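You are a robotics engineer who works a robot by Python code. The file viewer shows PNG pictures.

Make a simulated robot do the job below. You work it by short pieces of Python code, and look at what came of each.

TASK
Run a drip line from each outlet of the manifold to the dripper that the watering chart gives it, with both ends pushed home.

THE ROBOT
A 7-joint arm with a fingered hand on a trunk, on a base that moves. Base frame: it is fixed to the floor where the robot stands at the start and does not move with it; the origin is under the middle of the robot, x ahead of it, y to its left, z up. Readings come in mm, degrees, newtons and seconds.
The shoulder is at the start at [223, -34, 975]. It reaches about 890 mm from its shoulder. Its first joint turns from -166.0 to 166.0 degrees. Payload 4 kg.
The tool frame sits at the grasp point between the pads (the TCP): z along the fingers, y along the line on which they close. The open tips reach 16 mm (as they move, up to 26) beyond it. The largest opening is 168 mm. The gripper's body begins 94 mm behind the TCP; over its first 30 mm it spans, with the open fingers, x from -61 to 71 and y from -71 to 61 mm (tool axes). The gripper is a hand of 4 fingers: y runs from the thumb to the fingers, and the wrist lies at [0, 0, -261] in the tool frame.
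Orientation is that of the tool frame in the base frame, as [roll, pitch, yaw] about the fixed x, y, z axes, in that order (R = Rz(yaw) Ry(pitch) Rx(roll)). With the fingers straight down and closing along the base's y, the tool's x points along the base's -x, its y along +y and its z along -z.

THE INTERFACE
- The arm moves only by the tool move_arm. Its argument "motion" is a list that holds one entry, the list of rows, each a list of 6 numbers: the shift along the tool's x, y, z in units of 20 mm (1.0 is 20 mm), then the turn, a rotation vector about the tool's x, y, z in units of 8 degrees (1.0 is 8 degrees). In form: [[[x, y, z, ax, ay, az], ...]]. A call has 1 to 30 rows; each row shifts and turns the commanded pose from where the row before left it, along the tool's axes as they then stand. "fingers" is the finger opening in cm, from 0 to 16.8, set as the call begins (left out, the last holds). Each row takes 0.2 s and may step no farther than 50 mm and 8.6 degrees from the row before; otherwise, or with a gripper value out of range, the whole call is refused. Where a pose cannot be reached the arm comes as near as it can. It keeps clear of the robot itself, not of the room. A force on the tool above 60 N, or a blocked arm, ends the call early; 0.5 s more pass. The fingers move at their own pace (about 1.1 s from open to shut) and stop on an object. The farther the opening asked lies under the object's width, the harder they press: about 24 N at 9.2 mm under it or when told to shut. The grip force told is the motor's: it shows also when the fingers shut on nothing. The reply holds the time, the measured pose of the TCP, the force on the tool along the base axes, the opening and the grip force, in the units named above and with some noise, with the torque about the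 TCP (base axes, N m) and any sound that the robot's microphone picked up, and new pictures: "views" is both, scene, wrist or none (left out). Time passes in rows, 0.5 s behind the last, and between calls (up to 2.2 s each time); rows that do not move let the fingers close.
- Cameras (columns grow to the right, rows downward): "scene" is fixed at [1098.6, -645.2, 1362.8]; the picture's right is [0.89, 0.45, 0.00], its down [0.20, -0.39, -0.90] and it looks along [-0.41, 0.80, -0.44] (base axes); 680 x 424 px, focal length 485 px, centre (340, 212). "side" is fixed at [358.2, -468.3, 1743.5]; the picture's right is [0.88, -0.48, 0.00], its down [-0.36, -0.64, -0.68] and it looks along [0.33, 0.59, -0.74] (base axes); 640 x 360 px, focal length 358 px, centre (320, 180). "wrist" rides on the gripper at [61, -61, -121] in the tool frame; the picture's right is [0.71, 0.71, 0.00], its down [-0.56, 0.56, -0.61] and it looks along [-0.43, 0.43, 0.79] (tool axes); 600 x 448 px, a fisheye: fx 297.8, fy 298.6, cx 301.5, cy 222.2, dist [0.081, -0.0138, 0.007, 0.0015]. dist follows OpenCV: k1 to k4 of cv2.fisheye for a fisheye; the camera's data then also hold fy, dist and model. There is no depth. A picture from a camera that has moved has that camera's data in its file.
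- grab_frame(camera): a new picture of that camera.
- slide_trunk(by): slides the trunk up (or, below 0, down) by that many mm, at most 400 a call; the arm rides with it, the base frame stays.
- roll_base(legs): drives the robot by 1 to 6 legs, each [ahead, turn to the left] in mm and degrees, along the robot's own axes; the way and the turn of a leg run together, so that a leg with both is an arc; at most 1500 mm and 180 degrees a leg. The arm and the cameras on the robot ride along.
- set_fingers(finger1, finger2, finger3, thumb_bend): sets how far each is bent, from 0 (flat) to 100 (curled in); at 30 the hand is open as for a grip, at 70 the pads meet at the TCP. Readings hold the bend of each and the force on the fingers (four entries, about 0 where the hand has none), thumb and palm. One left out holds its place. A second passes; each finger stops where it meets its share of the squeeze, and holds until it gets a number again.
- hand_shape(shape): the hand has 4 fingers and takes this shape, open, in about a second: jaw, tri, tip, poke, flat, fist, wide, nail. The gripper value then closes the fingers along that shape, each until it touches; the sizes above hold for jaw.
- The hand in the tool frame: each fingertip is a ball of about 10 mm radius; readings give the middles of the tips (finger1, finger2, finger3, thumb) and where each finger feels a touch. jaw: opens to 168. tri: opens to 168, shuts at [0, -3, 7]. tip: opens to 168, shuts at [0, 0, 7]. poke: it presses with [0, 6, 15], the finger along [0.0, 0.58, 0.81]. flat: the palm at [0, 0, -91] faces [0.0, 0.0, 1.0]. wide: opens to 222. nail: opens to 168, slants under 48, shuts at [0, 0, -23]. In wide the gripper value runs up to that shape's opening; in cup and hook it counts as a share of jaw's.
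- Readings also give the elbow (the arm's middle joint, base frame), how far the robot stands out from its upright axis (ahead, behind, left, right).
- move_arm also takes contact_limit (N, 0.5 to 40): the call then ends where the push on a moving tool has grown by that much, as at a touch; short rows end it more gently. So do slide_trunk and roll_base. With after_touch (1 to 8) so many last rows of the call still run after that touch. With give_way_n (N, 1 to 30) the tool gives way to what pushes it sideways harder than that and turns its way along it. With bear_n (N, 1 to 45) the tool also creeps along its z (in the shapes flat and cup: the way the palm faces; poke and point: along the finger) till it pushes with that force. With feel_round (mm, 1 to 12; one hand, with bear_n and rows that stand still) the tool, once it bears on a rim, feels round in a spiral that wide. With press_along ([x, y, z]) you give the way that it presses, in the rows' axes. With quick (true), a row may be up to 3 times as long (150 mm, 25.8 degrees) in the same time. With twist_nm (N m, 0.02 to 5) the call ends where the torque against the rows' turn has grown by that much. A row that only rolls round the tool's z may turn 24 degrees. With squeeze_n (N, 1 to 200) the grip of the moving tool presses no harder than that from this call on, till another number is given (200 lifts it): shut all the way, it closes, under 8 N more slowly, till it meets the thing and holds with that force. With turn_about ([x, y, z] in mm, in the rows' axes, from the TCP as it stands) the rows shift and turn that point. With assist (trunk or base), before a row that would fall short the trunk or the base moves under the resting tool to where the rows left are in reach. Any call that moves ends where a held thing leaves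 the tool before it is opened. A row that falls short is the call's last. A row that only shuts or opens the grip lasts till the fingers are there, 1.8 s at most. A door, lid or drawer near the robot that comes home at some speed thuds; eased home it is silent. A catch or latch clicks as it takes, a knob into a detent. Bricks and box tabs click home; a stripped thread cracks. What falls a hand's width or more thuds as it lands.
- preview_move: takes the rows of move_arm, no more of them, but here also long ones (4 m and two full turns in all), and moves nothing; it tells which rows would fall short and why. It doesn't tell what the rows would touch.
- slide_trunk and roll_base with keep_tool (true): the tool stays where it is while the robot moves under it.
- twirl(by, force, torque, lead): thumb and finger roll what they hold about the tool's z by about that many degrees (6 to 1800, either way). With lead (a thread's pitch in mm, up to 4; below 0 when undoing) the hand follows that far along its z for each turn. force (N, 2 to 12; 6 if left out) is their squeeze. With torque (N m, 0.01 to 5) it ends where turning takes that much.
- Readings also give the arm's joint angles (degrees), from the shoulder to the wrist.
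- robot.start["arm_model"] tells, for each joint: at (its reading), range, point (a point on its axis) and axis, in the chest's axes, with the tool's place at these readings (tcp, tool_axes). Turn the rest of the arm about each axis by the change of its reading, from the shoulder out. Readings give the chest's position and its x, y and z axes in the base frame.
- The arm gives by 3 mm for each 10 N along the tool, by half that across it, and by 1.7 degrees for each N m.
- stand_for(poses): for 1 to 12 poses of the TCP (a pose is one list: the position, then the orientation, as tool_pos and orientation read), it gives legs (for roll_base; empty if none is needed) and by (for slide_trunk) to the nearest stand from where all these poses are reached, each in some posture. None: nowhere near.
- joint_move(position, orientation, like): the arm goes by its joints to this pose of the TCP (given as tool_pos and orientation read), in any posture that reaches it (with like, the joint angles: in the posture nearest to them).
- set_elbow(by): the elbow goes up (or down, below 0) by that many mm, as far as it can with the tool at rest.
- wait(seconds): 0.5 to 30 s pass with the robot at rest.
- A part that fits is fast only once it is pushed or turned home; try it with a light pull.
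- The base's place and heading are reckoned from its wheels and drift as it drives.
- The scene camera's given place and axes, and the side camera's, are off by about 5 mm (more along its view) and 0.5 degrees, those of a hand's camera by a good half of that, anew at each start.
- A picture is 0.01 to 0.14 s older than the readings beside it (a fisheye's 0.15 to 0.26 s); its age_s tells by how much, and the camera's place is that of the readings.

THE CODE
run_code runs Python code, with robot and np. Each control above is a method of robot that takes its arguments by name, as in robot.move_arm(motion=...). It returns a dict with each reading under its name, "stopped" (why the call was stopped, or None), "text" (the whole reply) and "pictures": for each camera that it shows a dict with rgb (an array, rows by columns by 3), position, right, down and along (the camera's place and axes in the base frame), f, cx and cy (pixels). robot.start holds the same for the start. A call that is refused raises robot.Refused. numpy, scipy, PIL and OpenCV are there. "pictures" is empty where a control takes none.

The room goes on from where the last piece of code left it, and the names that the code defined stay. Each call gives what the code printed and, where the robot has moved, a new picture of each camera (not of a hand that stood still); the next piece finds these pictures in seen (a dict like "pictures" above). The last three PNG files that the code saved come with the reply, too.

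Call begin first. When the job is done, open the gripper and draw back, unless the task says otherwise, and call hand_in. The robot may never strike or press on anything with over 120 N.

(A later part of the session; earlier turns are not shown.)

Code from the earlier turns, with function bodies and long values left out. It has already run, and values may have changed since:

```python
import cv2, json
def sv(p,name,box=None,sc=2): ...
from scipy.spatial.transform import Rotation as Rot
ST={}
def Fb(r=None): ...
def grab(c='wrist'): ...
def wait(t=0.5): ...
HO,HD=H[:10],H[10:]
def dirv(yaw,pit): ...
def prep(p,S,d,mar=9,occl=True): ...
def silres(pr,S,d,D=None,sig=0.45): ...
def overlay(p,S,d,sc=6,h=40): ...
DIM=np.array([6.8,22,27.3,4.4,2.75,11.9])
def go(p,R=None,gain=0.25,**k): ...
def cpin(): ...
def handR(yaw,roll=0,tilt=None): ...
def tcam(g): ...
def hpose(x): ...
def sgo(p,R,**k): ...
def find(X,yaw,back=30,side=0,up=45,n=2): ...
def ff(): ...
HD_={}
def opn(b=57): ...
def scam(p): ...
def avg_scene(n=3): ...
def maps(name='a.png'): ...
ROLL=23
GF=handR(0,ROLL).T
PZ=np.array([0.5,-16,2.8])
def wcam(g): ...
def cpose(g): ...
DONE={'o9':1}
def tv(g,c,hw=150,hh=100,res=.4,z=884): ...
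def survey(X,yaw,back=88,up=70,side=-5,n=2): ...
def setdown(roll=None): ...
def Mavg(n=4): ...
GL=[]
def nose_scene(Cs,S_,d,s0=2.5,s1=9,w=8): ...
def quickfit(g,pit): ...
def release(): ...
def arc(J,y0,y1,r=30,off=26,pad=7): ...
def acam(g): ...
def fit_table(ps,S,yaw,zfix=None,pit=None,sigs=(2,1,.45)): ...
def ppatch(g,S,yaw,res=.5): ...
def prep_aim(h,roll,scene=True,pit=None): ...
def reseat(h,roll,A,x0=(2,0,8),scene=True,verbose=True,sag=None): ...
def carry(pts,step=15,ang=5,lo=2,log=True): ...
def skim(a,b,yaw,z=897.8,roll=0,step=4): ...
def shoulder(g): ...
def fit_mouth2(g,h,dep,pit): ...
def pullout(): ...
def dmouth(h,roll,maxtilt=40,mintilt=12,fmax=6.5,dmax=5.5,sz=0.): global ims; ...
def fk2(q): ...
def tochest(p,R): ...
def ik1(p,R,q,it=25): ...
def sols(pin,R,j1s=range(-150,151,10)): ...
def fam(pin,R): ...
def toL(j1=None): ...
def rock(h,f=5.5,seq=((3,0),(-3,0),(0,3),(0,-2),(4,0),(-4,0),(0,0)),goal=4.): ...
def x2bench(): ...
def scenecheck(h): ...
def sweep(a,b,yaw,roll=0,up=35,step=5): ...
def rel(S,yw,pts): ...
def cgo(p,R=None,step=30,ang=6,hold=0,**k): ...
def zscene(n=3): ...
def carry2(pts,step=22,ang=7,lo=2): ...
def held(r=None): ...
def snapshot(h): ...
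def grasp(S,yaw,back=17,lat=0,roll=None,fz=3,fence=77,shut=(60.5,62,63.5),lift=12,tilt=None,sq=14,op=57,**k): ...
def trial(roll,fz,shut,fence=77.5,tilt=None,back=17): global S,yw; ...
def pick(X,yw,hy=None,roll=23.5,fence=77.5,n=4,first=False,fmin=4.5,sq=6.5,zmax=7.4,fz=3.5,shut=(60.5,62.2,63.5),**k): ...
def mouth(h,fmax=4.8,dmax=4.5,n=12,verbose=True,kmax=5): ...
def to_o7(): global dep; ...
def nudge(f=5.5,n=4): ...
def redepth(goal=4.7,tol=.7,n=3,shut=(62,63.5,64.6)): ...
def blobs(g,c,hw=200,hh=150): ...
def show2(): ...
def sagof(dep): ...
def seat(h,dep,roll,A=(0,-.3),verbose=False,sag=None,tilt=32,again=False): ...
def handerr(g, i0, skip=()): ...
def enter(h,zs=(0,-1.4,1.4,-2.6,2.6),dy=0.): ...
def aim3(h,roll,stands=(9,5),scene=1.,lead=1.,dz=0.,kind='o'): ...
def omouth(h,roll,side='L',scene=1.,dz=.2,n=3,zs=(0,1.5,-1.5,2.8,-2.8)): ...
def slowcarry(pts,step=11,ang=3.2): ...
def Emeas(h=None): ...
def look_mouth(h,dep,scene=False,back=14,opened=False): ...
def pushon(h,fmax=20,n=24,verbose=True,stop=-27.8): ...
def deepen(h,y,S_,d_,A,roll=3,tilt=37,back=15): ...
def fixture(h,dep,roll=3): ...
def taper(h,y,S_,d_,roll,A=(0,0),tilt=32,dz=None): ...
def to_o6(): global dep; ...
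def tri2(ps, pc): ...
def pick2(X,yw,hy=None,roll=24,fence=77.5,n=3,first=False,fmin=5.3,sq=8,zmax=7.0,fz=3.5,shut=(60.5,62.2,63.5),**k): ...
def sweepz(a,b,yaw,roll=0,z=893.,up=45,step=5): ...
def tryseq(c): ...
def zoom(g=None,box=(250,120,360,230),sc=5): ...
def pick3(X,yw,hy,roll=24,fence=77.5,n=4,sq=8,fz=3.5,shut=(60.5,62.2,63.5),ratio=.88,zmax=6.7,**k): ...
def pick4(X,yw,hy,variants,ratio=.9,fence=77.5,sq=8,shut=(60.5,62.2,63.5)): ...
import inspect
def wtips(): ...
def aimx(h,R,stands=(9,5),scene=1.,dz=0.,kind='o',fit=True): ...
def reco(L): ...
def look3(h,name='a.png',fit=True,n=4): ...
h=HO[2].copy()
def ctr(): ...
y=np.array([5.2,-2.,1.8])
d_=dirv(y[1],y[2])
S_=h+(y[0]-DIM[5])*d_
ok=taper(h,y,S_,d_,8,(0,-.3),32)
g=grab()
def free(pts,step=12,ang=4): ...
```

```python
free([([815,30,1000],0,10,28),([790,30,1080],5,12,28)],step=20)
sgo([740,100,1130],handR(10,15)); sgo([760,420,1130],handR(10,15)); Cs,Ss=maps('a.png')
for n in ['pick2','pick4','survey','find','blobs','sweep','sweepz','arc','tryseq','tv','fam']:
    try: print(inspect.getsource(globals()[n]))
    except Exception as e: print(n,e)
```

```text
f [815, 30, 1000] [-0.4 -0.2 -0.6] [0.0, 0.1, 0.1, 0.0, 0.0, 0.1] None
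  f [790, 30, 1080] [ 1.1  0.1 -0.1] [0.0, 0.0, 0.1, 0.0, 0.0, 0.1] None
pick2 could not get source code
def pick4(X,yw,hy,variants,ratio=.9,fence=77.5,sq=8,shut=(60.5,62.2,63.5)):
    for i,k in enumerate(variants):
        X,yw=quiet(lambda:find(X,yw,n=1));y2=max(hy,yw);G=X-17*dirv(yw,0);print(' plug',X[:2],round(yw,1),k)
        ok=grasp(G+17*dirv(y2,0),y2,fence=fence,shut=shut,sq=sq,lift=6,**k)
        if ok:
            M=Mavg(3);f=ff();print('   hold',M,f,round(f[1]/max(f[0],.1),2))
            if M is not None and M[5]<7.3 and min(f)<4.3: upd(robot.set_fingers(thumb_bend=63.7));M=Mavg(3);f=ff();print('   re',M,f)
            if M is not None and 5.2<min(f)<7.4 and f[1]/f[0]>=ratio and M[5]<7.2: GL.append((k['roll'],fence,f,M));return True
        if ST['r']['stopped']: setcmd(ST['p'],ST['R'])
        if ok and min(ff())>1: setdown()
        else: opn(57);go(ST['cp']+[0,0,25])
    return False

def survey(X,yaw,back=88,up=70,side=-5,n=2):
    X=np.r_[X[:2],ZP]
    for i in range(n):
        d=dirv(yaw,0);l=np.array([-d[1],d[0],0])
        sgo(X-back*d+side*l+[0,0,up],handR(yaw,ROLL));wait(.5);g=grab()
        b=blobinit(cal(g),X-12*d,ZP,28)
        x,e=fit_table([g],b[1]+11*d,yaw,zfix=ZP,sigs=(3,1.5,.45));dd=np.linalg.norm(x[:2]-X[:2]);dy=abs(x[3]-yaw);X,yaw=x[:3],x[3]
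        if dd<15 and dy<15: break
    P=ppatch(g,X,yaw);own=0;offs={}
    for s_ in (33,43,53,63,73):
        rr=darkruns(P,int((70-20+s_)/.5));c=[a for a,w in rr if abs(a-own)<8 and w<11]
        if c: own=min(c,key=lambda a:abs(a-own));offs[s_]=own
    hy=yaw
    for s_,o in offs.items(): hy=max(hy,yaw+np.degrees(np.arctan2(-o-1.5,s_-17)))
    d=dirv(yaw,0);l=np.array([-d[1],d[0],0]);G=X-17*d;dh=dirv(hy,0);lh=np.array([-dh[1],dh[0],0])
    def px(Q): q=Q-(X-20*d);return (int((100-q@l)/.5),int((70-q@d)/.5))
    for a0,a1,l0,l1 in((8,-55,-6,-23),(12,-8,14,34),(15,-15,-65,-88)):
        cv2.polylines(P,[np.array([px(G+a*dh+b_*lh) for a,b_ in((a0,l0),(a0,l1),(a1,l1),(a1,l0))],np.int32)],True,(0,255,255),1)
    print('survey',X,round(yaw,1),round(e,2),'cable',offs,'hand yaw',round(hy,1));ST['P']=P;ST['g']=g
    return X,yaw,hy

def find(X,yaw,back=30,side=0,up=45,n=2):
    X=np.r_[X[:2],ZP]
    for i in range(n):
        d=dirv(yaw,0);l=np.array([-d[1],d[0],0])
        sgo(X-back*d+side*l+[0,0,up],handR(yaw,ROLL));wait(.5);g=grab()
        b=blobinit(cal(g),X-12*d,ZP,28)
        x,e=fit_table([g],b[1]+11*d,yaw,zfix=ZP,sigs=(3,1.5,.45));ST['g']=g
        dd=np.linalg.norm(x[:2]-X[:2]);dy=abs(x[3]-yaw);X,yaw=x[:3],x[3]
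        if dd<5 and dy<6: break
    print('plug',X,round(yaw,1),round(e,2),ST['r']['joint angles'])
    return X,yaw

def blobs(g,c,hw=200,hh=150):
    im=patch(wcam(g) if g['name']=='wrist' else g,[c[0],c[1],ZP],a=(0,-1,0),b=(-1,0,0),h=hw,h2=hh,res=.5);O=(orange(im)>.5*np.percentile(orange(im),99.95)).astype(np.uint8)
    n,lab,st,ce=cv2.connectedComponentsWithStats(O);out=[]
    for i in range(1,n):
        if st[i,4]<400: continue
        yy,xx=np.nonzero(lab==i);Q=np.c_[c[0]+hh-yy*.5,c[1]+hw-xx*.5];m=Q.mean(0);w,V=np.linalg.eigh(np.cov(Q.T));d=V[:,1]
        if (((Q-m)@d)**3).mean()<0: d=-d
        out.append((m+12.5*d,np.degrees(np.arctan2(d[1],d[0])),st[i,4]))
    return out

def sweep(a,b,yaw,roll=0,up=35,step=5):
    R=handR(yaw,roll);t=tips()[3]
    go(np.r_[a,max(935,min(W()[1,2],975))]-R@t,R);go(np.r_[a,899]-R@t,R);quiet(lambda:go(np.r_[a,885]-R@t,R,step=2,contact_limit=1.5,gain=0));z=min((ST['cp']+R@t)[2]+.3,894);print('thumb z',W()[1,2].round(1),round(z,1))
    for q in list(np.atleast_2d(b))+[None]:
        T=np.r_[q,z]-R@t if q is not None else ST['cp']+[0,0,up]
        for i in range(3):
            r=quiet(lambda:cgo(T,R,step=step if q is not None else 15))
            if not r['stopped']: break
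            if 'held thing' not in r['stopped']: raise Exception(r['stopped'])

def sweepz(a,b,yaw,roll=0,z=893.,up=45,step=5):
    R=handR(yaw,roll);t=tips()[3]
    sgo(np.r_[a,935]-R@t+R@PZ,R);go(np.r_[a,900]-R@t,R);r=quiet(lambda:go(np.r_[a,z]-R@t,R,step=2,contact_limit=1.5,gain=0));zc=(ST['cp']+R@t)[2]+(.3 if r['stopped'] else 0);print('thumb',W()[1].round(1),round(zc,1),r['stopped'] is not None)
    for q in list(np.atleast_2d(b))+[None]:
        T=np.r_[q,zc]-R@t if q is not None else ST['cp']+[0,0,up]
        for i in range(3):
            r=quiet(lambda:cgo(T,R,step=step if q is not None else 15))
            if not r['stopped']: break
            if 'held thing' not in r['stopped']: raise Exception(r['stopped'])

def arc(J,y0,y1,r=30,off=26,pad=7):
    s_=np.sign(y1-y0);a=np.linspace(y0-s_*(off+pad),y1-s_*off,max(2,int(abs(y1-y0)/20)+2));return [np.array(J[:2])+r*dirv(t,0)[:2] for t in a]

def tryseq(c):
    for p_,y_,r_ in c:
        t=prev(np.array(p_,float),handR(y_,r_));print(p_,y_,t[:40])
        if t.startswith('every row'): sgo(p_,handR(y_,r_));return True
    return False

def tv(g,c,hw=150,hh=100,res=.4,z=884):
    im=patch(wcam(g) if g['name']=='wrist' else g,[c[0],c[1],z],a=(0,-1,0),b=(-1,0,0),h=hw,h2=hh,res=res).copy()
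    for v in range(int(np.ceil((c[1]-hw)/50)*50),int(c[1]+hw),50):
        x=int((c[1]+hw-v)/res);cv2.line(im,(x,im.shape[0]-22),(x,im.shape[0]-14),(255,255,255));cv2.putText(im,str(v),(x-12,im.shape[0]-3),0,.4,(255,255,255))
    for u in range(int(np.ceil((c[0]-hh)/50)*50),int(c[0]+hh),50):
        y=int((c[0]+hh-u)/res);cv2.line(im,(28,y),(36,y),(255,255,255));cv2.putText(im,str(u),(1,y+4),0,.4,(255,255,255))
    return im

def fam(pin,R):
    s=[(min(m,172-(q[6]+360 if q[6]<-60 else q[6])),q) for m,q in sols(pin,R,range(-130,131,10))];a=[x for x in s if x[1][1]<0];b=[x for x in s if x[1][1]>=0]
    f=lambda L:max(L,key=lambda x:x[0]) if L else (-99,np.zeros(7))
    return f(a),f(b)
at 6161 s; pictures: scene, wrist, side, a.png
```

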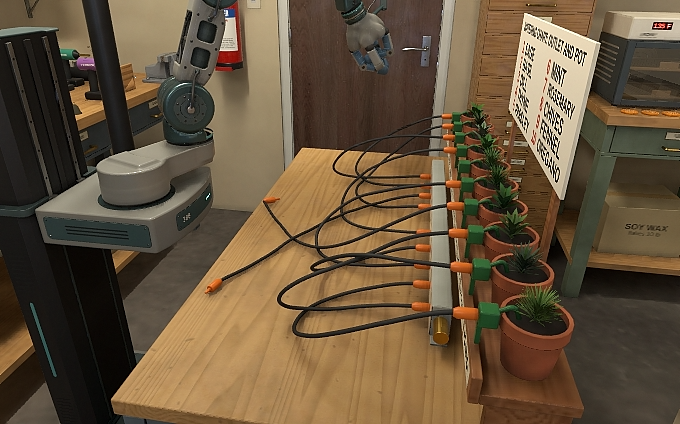

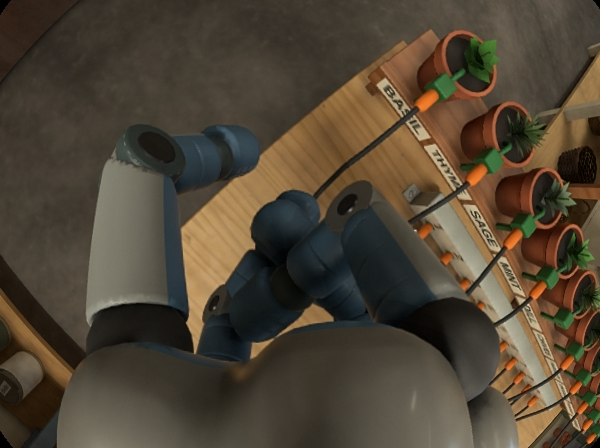

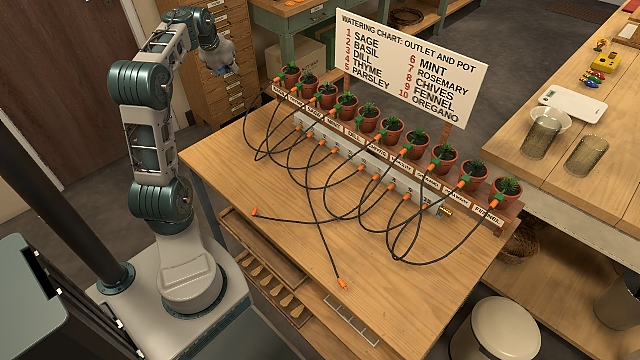

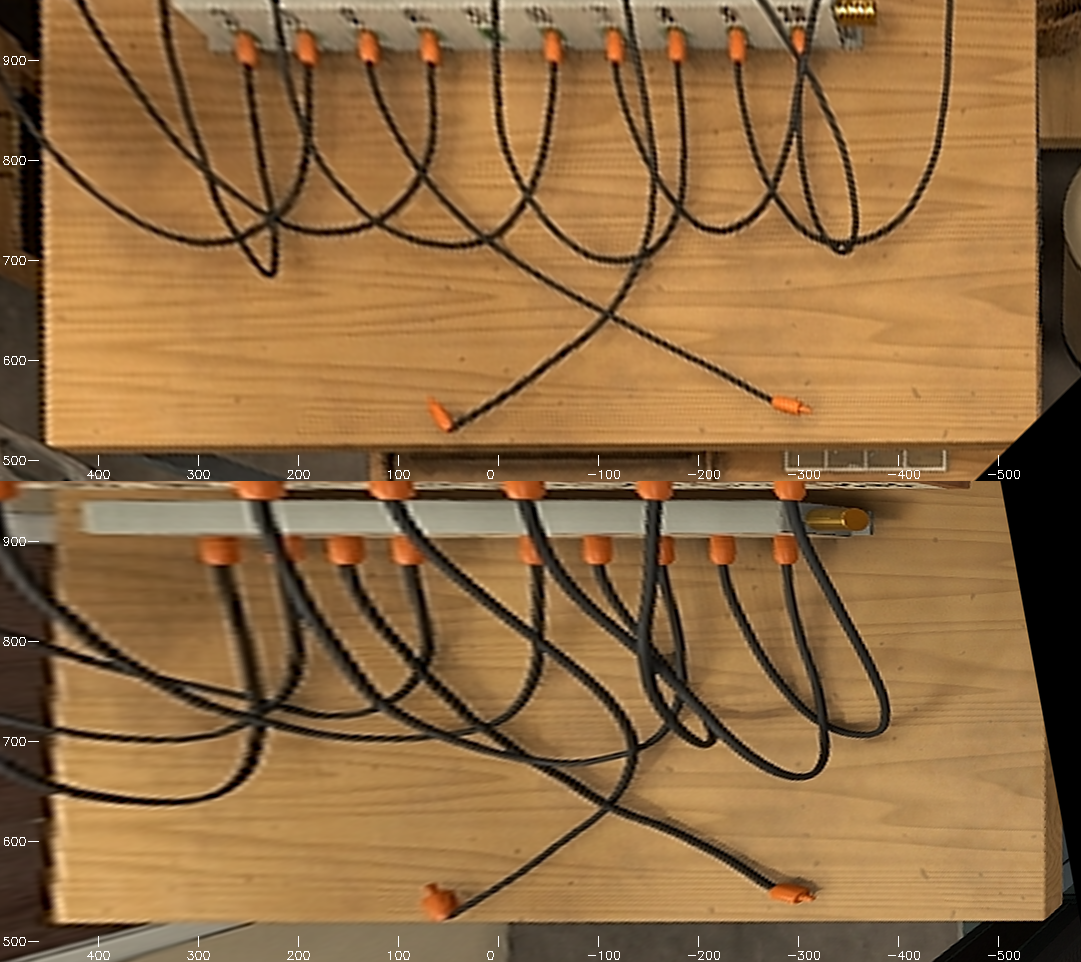

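```python
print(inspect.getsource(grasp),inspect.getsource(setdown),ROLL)
for p_,y_,r_ in [([552,-285,887],-108,24),([552,-285,887],-100,24),([552,-285,887],-90,24),([565,-240,941],-105,ROLL),([580,-285,915],-95,20),([640,-270,950],-70,16),([700,-200,1010],-45,12),([760,-80,1050],-25,10),([800,10,1030],-10,10)]:
    R=handR(y_,r_);a,b=fam(np.array(p_,float),R);print(p_,y_,round(a[0],1),round(b[0],1),b[1])
print(ST['r']['joint angles'])
```

```text
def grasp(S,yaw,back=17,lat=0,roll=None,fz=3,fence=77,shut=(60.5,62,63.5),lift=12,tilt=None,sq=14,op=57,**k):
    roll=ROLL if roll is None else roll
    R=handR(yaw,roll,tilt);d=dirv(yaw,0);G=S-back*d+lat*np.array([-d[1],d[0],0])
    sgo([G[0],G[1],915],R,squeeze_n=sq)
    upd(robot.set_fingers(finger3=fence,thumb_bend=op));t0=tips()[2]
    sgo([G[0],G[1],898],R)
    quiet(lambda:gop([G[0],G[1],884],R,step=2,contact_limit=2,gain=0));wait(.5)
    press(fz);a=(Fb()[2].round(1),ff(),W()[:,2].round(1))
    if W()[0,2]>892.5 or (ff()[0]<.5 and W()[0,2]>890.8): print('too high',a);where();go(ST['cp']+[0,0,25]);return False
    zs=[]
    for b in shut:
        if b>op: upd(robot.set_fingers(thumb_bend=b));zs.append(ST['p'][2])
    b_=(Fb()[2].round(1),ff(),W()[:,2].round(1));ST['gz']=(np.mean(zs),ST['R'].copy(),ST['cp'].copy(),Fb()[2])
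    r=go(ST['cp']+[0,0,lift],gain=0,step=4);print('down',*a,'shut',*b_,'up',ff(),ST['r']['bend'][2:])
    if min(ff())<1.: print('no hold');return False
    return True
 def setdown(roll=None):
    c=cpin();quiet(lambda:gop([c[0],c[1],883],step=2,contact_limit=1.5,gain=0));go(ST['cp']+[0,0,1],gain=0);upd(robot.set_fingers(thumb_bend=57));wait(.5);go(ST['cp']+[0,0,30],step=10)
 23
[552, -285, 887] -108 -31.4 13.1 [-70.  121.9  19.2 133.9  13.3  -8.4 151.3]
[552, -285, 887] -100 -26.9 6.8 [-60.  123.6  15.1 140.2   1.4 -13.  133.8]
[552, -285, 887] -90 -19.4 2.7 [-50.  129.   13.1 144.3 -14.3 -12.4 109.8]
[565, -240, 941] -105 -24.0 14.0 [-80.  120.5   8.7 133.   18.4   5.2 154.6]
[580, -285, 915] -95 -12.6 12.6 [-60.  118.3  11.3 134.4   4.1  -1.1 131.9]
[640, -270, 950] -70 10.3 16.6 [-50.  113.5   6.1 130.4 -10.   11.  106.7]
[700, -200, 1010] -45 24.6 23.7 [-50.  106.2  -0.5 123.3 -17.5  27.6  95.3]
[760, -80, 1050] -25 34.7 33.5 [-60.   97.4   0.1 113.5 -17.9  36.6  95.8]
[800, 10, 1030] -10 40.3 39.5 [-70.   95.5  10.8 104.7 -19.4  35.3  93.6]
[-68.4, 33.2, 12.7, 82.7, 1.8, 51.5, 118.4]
at 6161 s; pictures: none, as the robot has not moved
```

```python
sgo([740,100,1130],handR(10,15));sgo([660,-150,1090],handR(-50,15));sgo([590,-225,1000],handR(-98,20))
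wait(.5);g=grab();print(blobs(g,[570,-280],100,60))
X,yw,hy=survey([549,-304],-106,up=55,back=55,side=5)
sv(np.hstack([ST['P'],cv2.resize(tv(ST['g'],[560,-260],100,70,.4),(int(ST['P'].shape[0]*10/7),ST['P'].shape[0]))]),'a.png',None,1.3);print(ST['r']['joint angles'])
```

```text
[(array([ 543.7, -308.1]), np.float64(-104.89857351660554), np.int32(1419))]
survey [ 544.7 -305.6  886.3] -104.8 0.12 cable {33: np.float64(1.8), 43: np.float64(2.8)} hand yaw -104.8
[-64.8, 110.8, 4.1, 138.6, 16.0, 3.2, 151.0]
at 6170 s; pictures: scene, wrist, side, a.png
```

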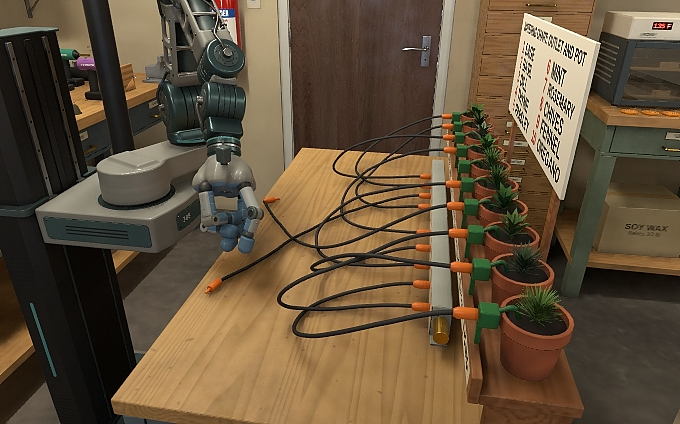

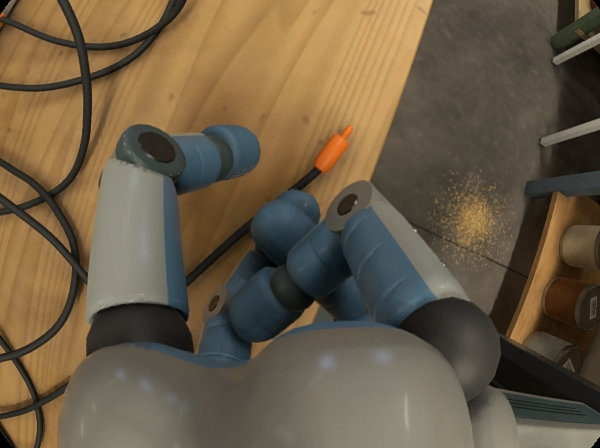

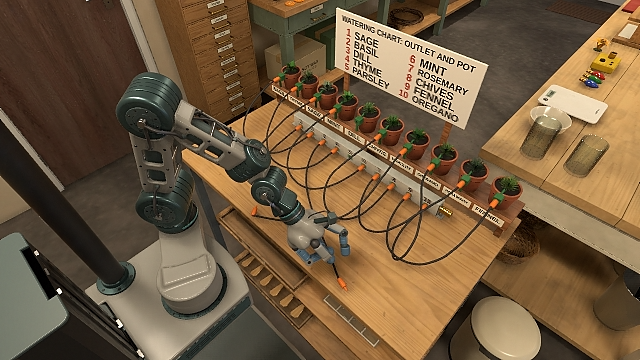

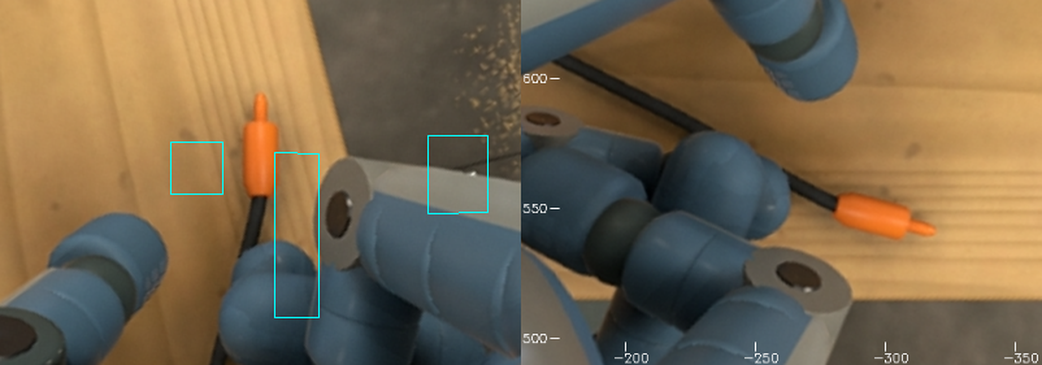

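```python
VAR=[dict(roll=24.5,tilt=30,fz=3.5,back=18.7),dict(roll=24.5,tilt=30,fz=4.2,back=18.2),dict(roll=23,tilt=30,fz=3.5,back=18.7)]
ok=pick4(X,yw,hy,VAR[:2],ratio=.885);print(ok,ff(),ST['r']['joint angles']);sv(zoom(),'a.png',None,1)
```

```text
plug [ 544.1 -306.1] -104.3 {'roll': 24.5, 'tilt': 30, 'fz': 3.5, 'back': 18.7}
down 3.9 (4.6, 0.1) [891.5 894.6] shut 4.3 (3.3, 5.9) [889.8 889.7] up (4.0, 3.5) [77.0, 62.0]
   hold [  1.2  -6.1   0.2  -0.3 -19.    7.1] (4.0, 3.4) 0.85
   re [  1.8  -5.1   2.7  -0.1 -18.1   8. ] (7.2, 6.6)
 plug [ 540.9 -306.2] -113.8 {'roll': 24.5, 'tilt': 30, 'fz': 4.2, 'back': 18.2}
down 4.2 (4.7, 0.0) [890.3 897.5] shut 3.8 (5.2, 6.7) [890.5 891.1] up (5.5, 5.0) [77.0, 63.0]
   hold [  3.1  -5.1   4.1  -1.1 -17.9   8. ] (5.5, 5.1) 0.93
False (0.0, 0.0) [-57.0, 119.3, 6.6, 141.2, 4.8, -5.4, 138.9]
at 6206 s; pictures: scene, wrist, side, a.png
```

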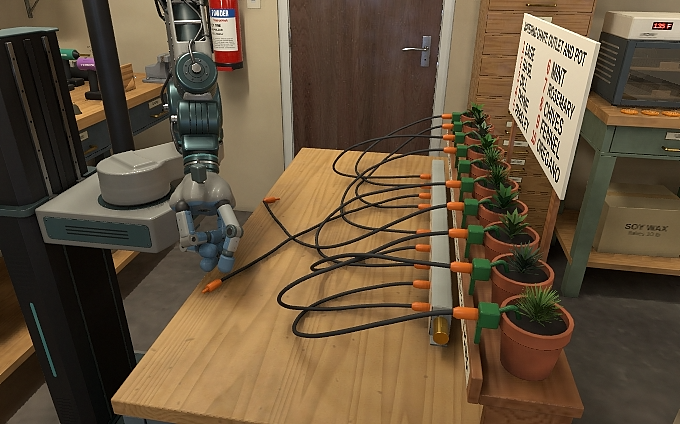

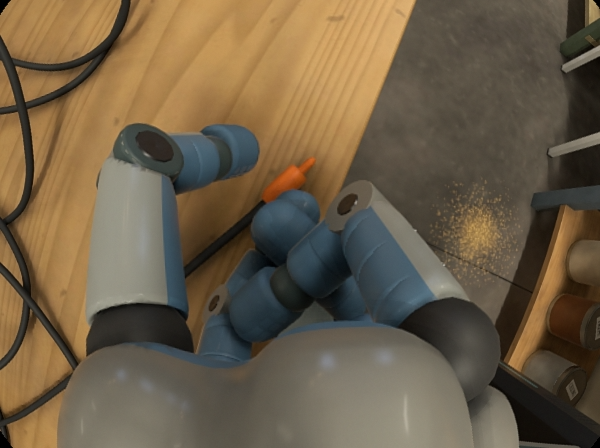

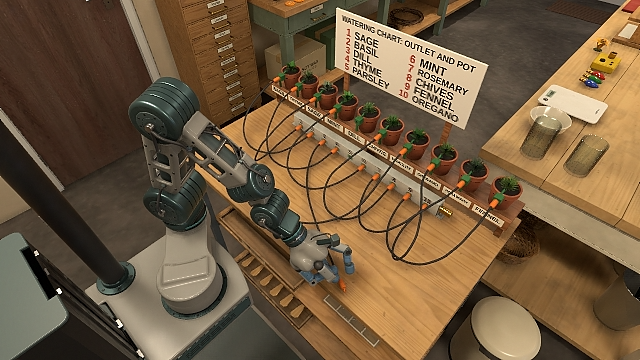

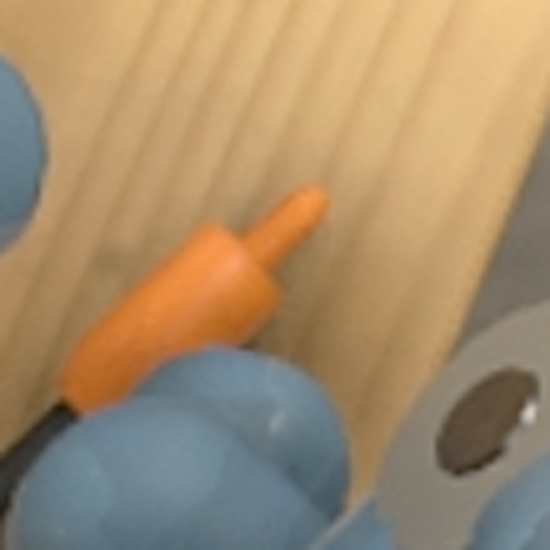

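```python
print([ (g_[0],g_[2],None if g_[3] is None else g_[3].round(1).tolist()) for g_ in GL[-8:]])
X,yw=find([538,-305],-116,n=2)
y2=max(yw,-112);G=X-17*dirv(yw,0)
ok=grasp(G+17*dirv(y2,0),y2,fence=77.5,shut=(60.5,62.2,63.3),sq=8,lift=4,roll=23,tilt=30,fz=3.5,back=18.2);print(ok,Mavg(2),ff(),cpin())
```

```text
[(24, (3.6, 2.7), [2.1, -5.1, 1.1, -0.5, -18.2, 8.2]), (24, (4.7, 4.0), [3.7, -4.7, 2.0, -0.3, -17.9, 8.3]), (24, (6.1, 5.4), [2.1, -5.1, 2.5, 0.1, -17.9, 7.8]), (24, (5.5, 4.7), [2.3, -6.2, -1.2, 0.6, -19.3, 6.3]), (24, (2.8, 2.6), [3.4, -6.1, 3.1, -0.0, -19.1, 7.2]), (24, (3.7, 3.5), [4.1, -5.0, 3.2, -0.5, -19.1, 6.9]), (24, (3.1, 3.0), [3.0, -5.7, 3.8, -0.3, -18.8, 6.8]), (24.5, (6.8, 6.2), [3.3, -5.7, 1.8, 0.3, -19.0, 6.8])]
plug [ 540.3 -305.7  886.3] -113.7 0.1 [-60.4, 107.6, 7.4, 137.9, 20.6, 2.8, 159.1]
down 2.8 (3.6, 0.1) [890.6 896. ] shut 5.0 (2.9, 7.9) [891.2 890.4] up (4.3, 5.1) [77.0, 64.0]
True [  3.   -5.    3.8  -0.8 -20.1   9.1] (4.1, 4.3) [ 547.6 -288.9  890.8]
at 6220 s; pictures: scene, wrist, side
```

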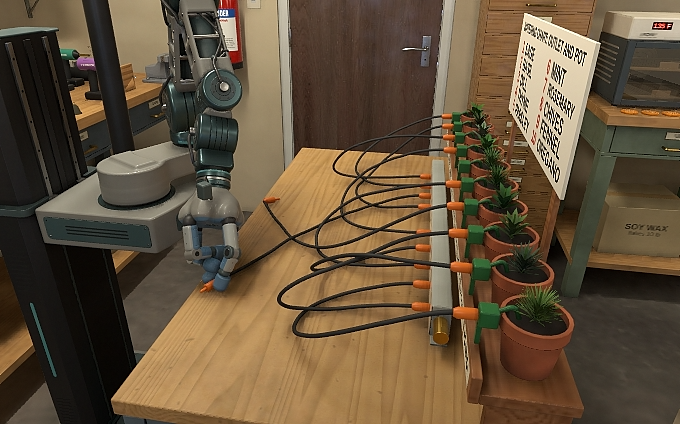

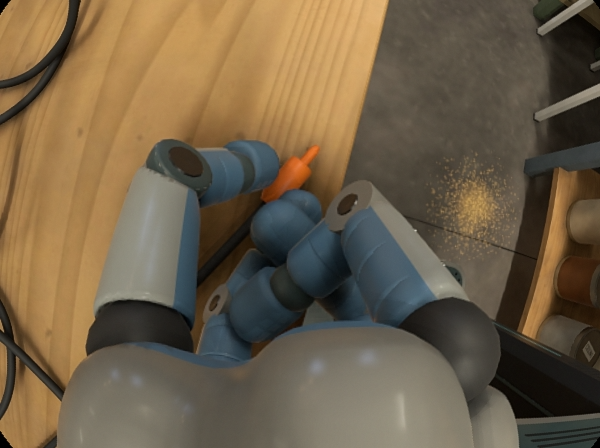

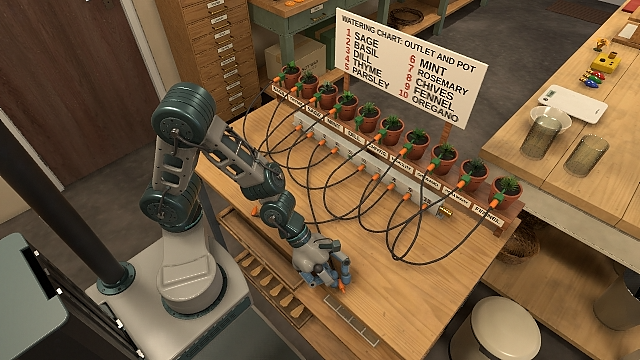

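```python
try:
    slowcarry([([552,-289,893],-110,17),([580,-283,893],-101,17),([612,-275,893],-92,19)],step=7,ang=2.5)
    setdown()
except Exception as e: print(e);opn(57);go(ST['cp']+[0,0,30])
print(cpin())
```

```text
c -110 (4.0, 4.0) [[2.1, -5.3, 4.5], [-0.7, -19.2, 9.0]]
   c -101 (4.1, 3.7) [[1.7, -4.7, 4.1], [-0.3, -18.2, 8.1]]
   c -92 (4.1, 3.6) [[1.1, -5.2, 3.2], [0.2, -17.8, 8.6]]
[ 612.1 -275.1  923.6]
at 6227 s; pictures: scene, wrist, side
```

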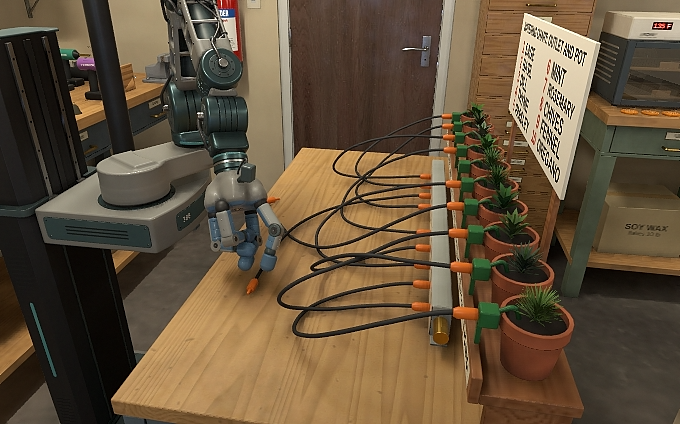

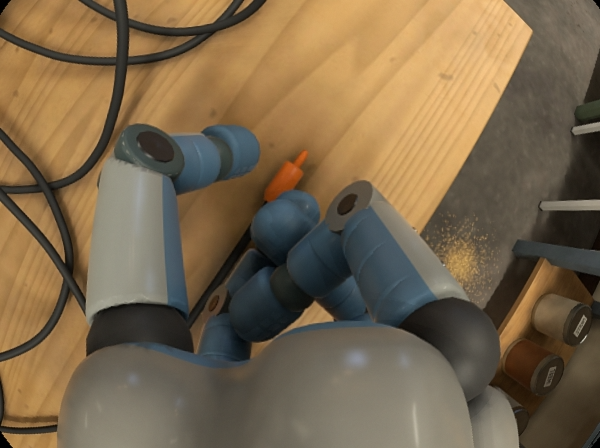

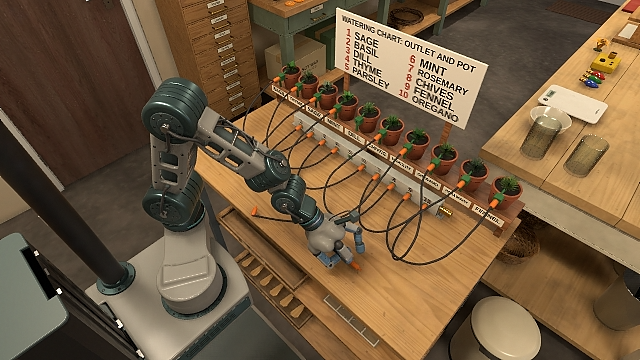

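```python
X,yw=find([606,-292],-95,n=2)
VAR=[dict(roll=24.5,tilt=30,fz=3.5,back=18.7),dict(roll=25.5,tilt=30,fz=3.5,back=18.7)]
ok=pick4(X,yw,yw,VAR,ratio=.885);print(ok,ff(),ST['r']['joint angles']);sv(zoom(),'a.png',None,1)
```

```text
plug [ 610.1 -294.6  886.3] -88.9 0.08 [-59.9, 117.8, 7.8, 135.9, -1.1, -0.6, 128.8]
 plug [ 610.  -294.7] -88.8 {'roll': 24.5, 'tilt': 30, 'fz': 3.5, 'back': 18.7}
down 3.0 (3.6, 0.0) [891.  897.2] shut 3.4 (4.8, 6.9) [891.6 891.6] up (3.5, 2.6) [77.0, 62.0]
   hold [  0.3  -5.5   2.5  -0.2 -18.4   7.9] (6.5, 5.9) 0.91
 plug [ 609.7 -295.9] -88.8 {'roll': 25.5, 'tilt': 30, 'fz': 3.5, 'back': 18.7}
down 2.5 (3.2, 0.0) [890.3 897.9] shut 3.2 (3.1, 5.6) [890.5 890.7] up (4.5, 3.9) [77.0, 64.0]
   hold [  0.9  -4.6   1.1   0.4 -18.    6.8] (4.5, 3.9) 0.87
   re [  1.1  -5.    1.6  -0.2 -17.9   7. ] (7.1, 6.3)
True (7.1, 6.3) [-55.1, 118.8, 15.1, 137.9, -6.4, -11.0, 124.3]
at 6261 s; pictures: scene, wrist, side, a.png
```

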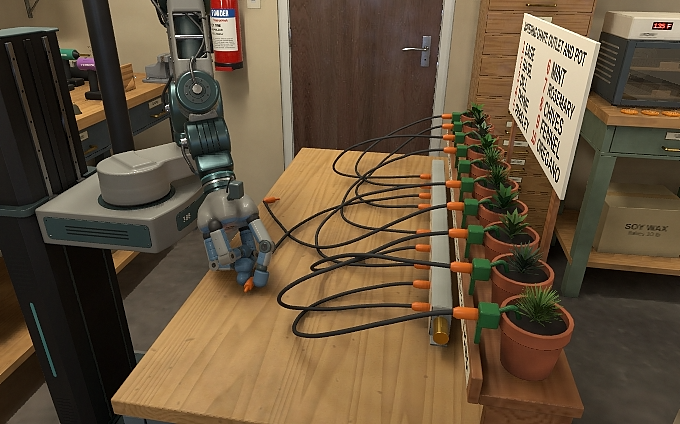

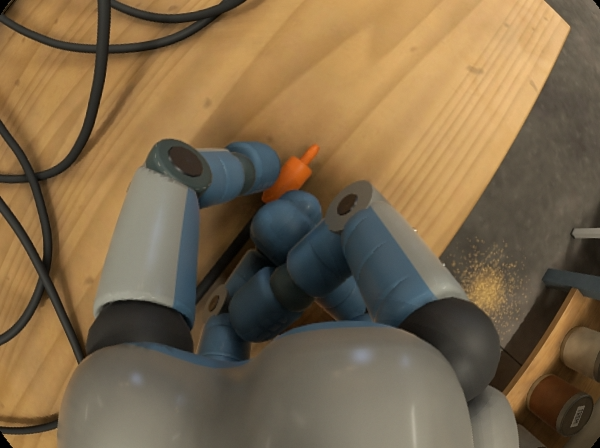

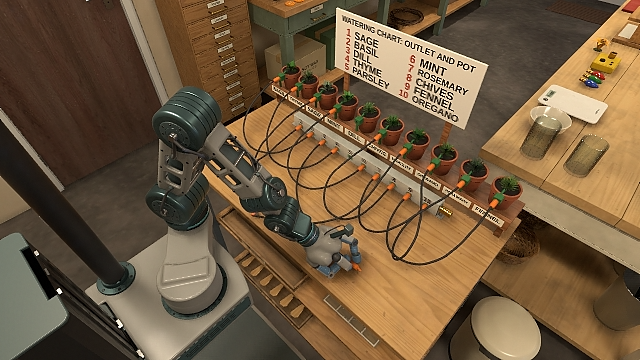

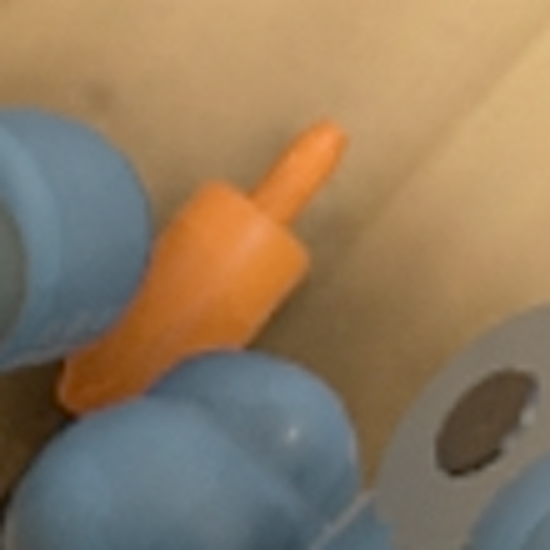

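```python
h=HO[4].copy()
slowcarry([([618,-268,903],-85,20),([645,-240,930],-72,16),([690,-185,985],-54,13),([735,-110,1018],-37,11)],step=10,ang=3)
```

```text
c -85 (7.1, 6.3) [[0.6, -5.6, 2.1], [-0.1, -18.1, 7.6]]
   c -72 (7.1, 6.3) [[1.3, -4.4, 1.6], [0.5, -17.8, 7.0]]
   c -54 (7.1, 6.3) [[0.8, -5.6, 1.8], [-1.0, -18.1, 7.2]]
   c -37 (7.4, 6.6) [[0.0, -5.6, 2.0], [0.0, -18.1, 6.9]]
at 6268 s; pictures: scene, wrist, side
```

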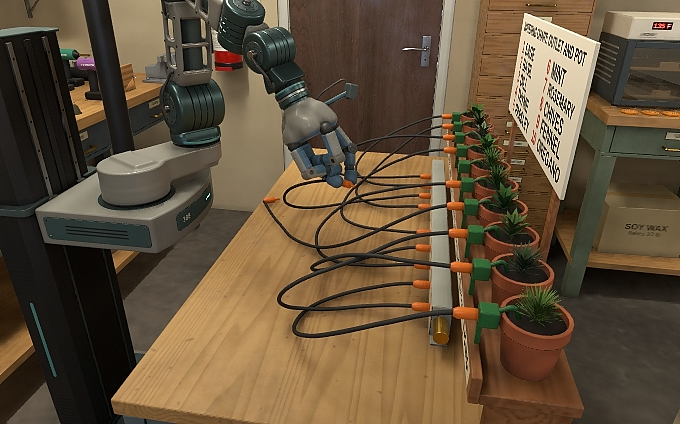

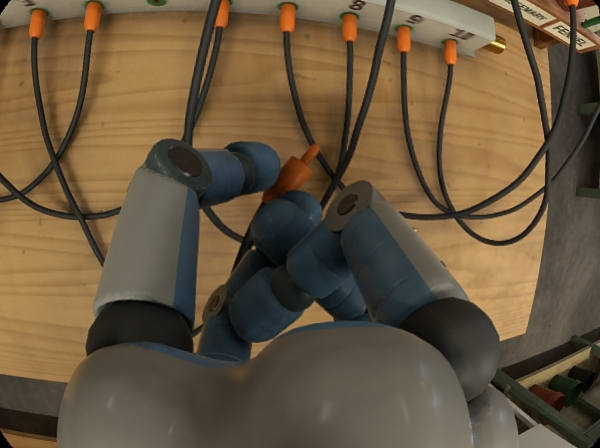

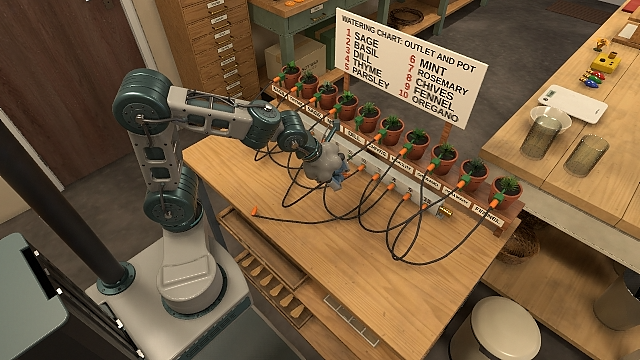

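```python
slowcarry([([775,-30,1020],-20,10),([800,22,1000],-9,10),([815,25,950],-3,10),([835,8,918],0,10),([856,h[1],904.5],0,10)],step=10,ang=3)
print(Fb());sv(zoom(),'a.png',None,1)
```

```text
c -20 (7.2, 6.6) [[-0.5, -5.0, 1.4], [0.4, -18.0, 6.5]]
   c -9 (7.1, 6.7) [[-0.9, -5.8, 2.2], [-0.4, -18.0, 6.6]]
   c -3 (7.7, 6.5) [[-0.5, -5.2, 0.9], [0.0, -17.6, 7.3]]
   c 0 (7.5, 6.5) [[-0.1, -4.8, 2.1], [0.3, -17.5, 7.2]]
   c 0 (7.4, 6.6) [[0.4, -5.0, 1.8], [-0.5, -18.3, 7.3]]
[-1.2  0.2  0.2]
at 6278 s; pictures: scene, wrist, side, a.png
```

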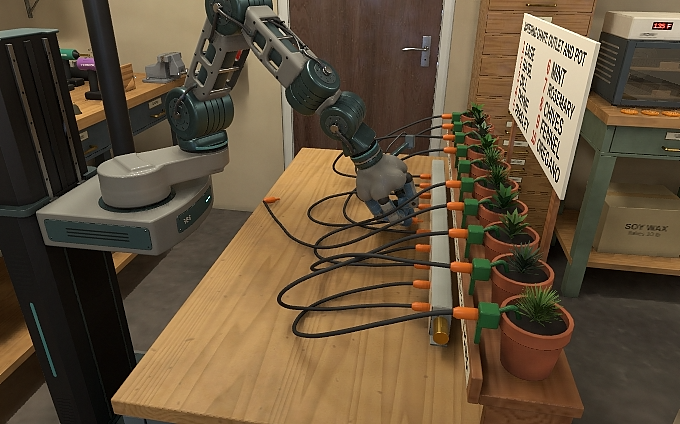

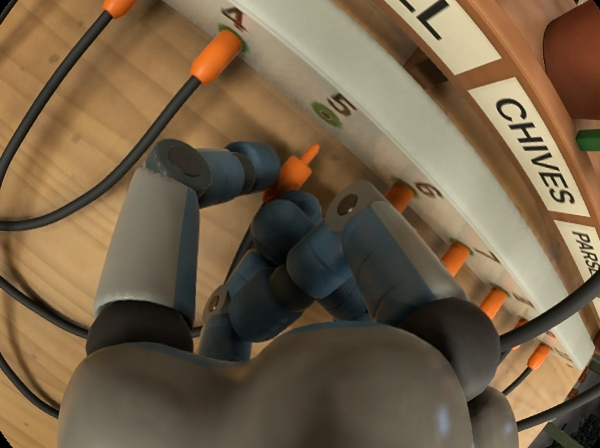

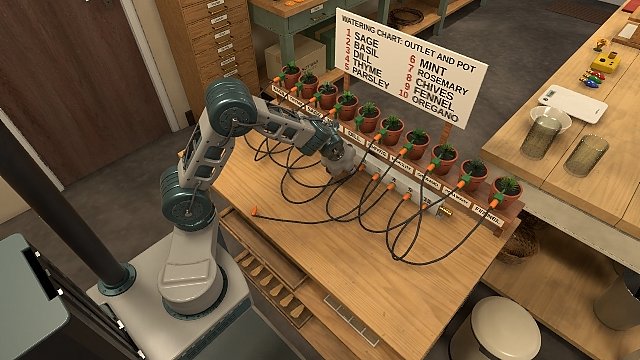

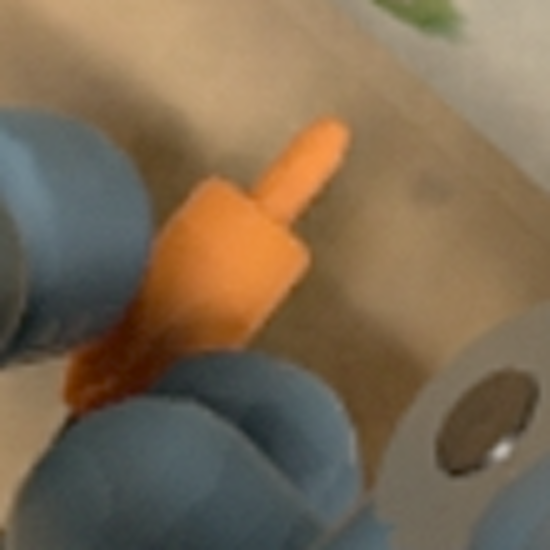

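```python
def pits(ps=(0,5,10),z0=None):
    M=Mavg(2);M=(M[:3]+M[3:])/2;q=GF.T@M;HD_['M']=M;print('q',q)
    g=grab();Cs=avg_scene(4);ims_=[];p_,R_=cpose(g);tp=(p_+g['tp'])/2;tR=Rot.from_matrix([R_,g['tR']]).mean().as_matrix();out=[]
    for pit in ps:
        HD_['x']=np.array([q[0],12.3,np.clip(q[2]-1.5,.2,4) if z0 is None else z0,-2,pit,17.]);quickfit(g,pit);quickfit(g,pit)
        S_,d=hpose(HD_['x']);z=nose_scene(Cs,tp+tR@S_,tR@d);pr=prep(tcam(g),S_,d,6);e=np.sqrt(np.mean(silres(pr,S_,d)**2))
        print(HD_['x'],'world',np.degrees(np.arcsin((tR@d)[1:])),'scene',round(z,1),'rms',round(e,3));out.append(HD_['x'].copy())
        ims_.append(np.vstack([overlay(tcam(g),S_,d,6,35),cv2.resize(overlay(scam(Cs),tp+tR@S_,tR@d,10,21),(420,420))]))
    sv(np.hstack(ims_),'a.png',None,1);return out
cgo(ST['cp']+[5,0,-3],step=4,hold=2)
XS=pits()
```

```text
q [ 2.4 11.9  1. ]
[ 2.4 12.6  0.2 -0.5  0.  18.5] world [-0.8  0.1] scene 1.1 rms 0.1
[ 2.4 12.6  0.2 -0.8  5.  18.3] world [0.1 5.1] scene -1.2 rms 0.107
[ 2.4 12.6  0.2 -1.3 10.  18.2] world [ 0.8 10. ] scene -3.4 rms 0.127
at 6280 s; pictures: scene, wrist, side, a.png
```

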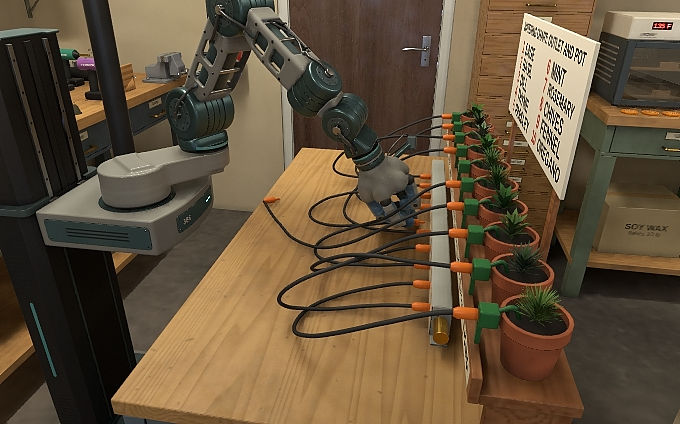

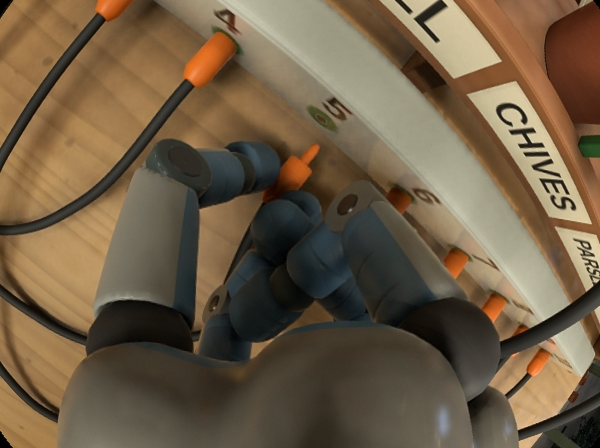

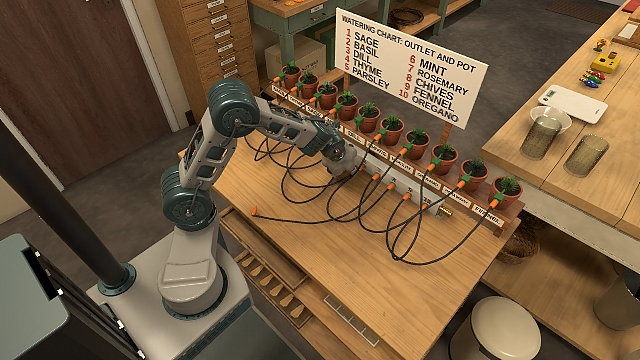

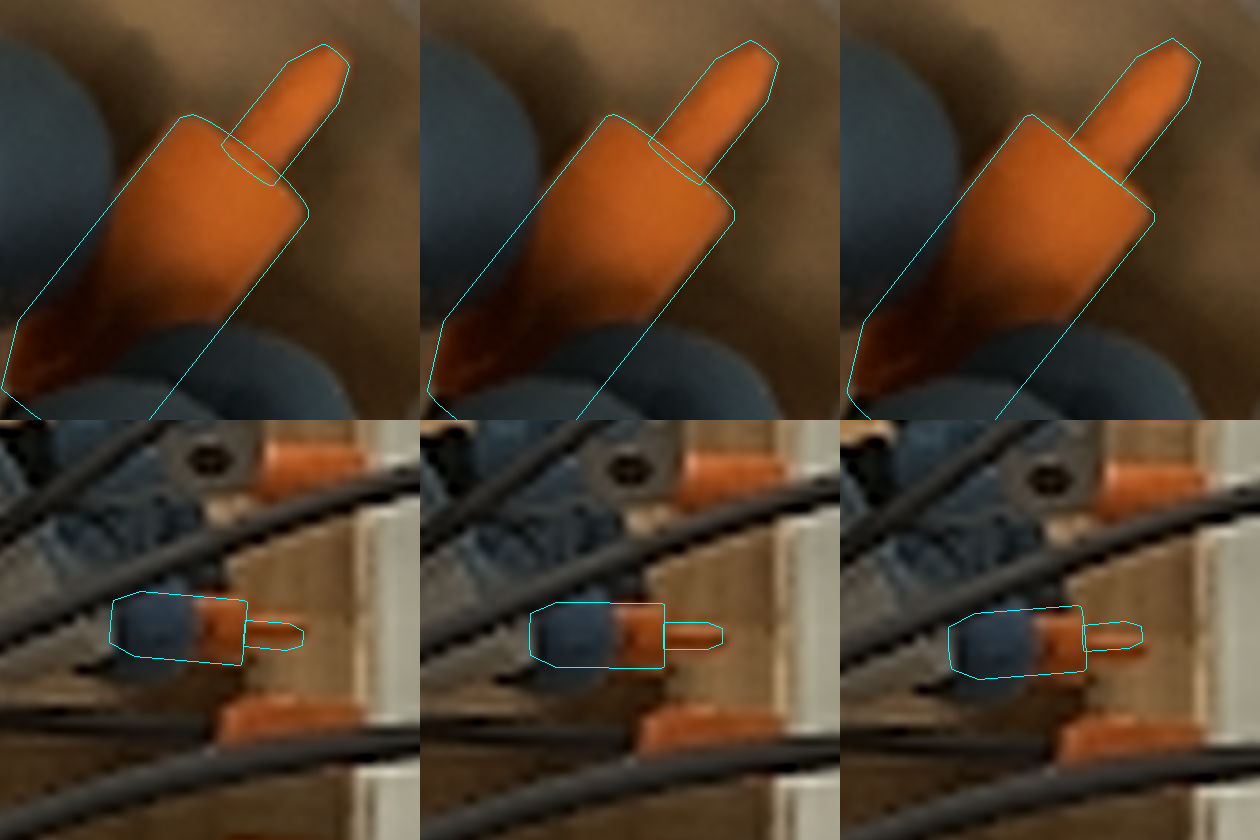

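```python
dep=omouth(h,10,side='R',n=2);print(dep)
```

```text
aim 9 m 0.93 hole-nose [9.1 3.1] read [ 1.  -1.5 -0.4] vis None E [ 1.  -3.1  0.1] scene 0.4 x [ 2.5 12.5  0.2 -0.4  1.1 18.4] (7.5, 6.5)
   aim 5 m 0.89 hole-nose [ 4.3 -0.5] read [ 1.3 -1.4 -0.4] vis None E [ 1.3 -2.8  0.1] scene 0.2 x [ 2.5 12.5  0.2 -0.4  1.5 18.3] (7.3, 6.6)
   probe z 0.2 dep 2.2 slip -0.3 [-1.2  0.2 -0.3] [-2.3 -0.1 -0.7] (7.8, 6.8)
  mouth 2.5/3.1/-0.1/+0.0(+0.0) 2.7/4.2/-0.1/-0.6(+0.8) 3.5/3.4/-0.4/+0.6(-0.6) 3.2/3.7/+0.2/-0.5(+1.5) 3.0/3.5/+0.3/+0.7(-1.2) 3.9/3.7/-1.0/-1.2(+2.0) 4.0/5.2/-0.7/-0.4(+0.0) | lat [-0.5 -0.4] slip 2.4 F [-5.2 -0.7 -0.4] (9.3, 7.8)
4.047402410481283
at 6290 s; pictures: scene, wrist, side, a.png
```

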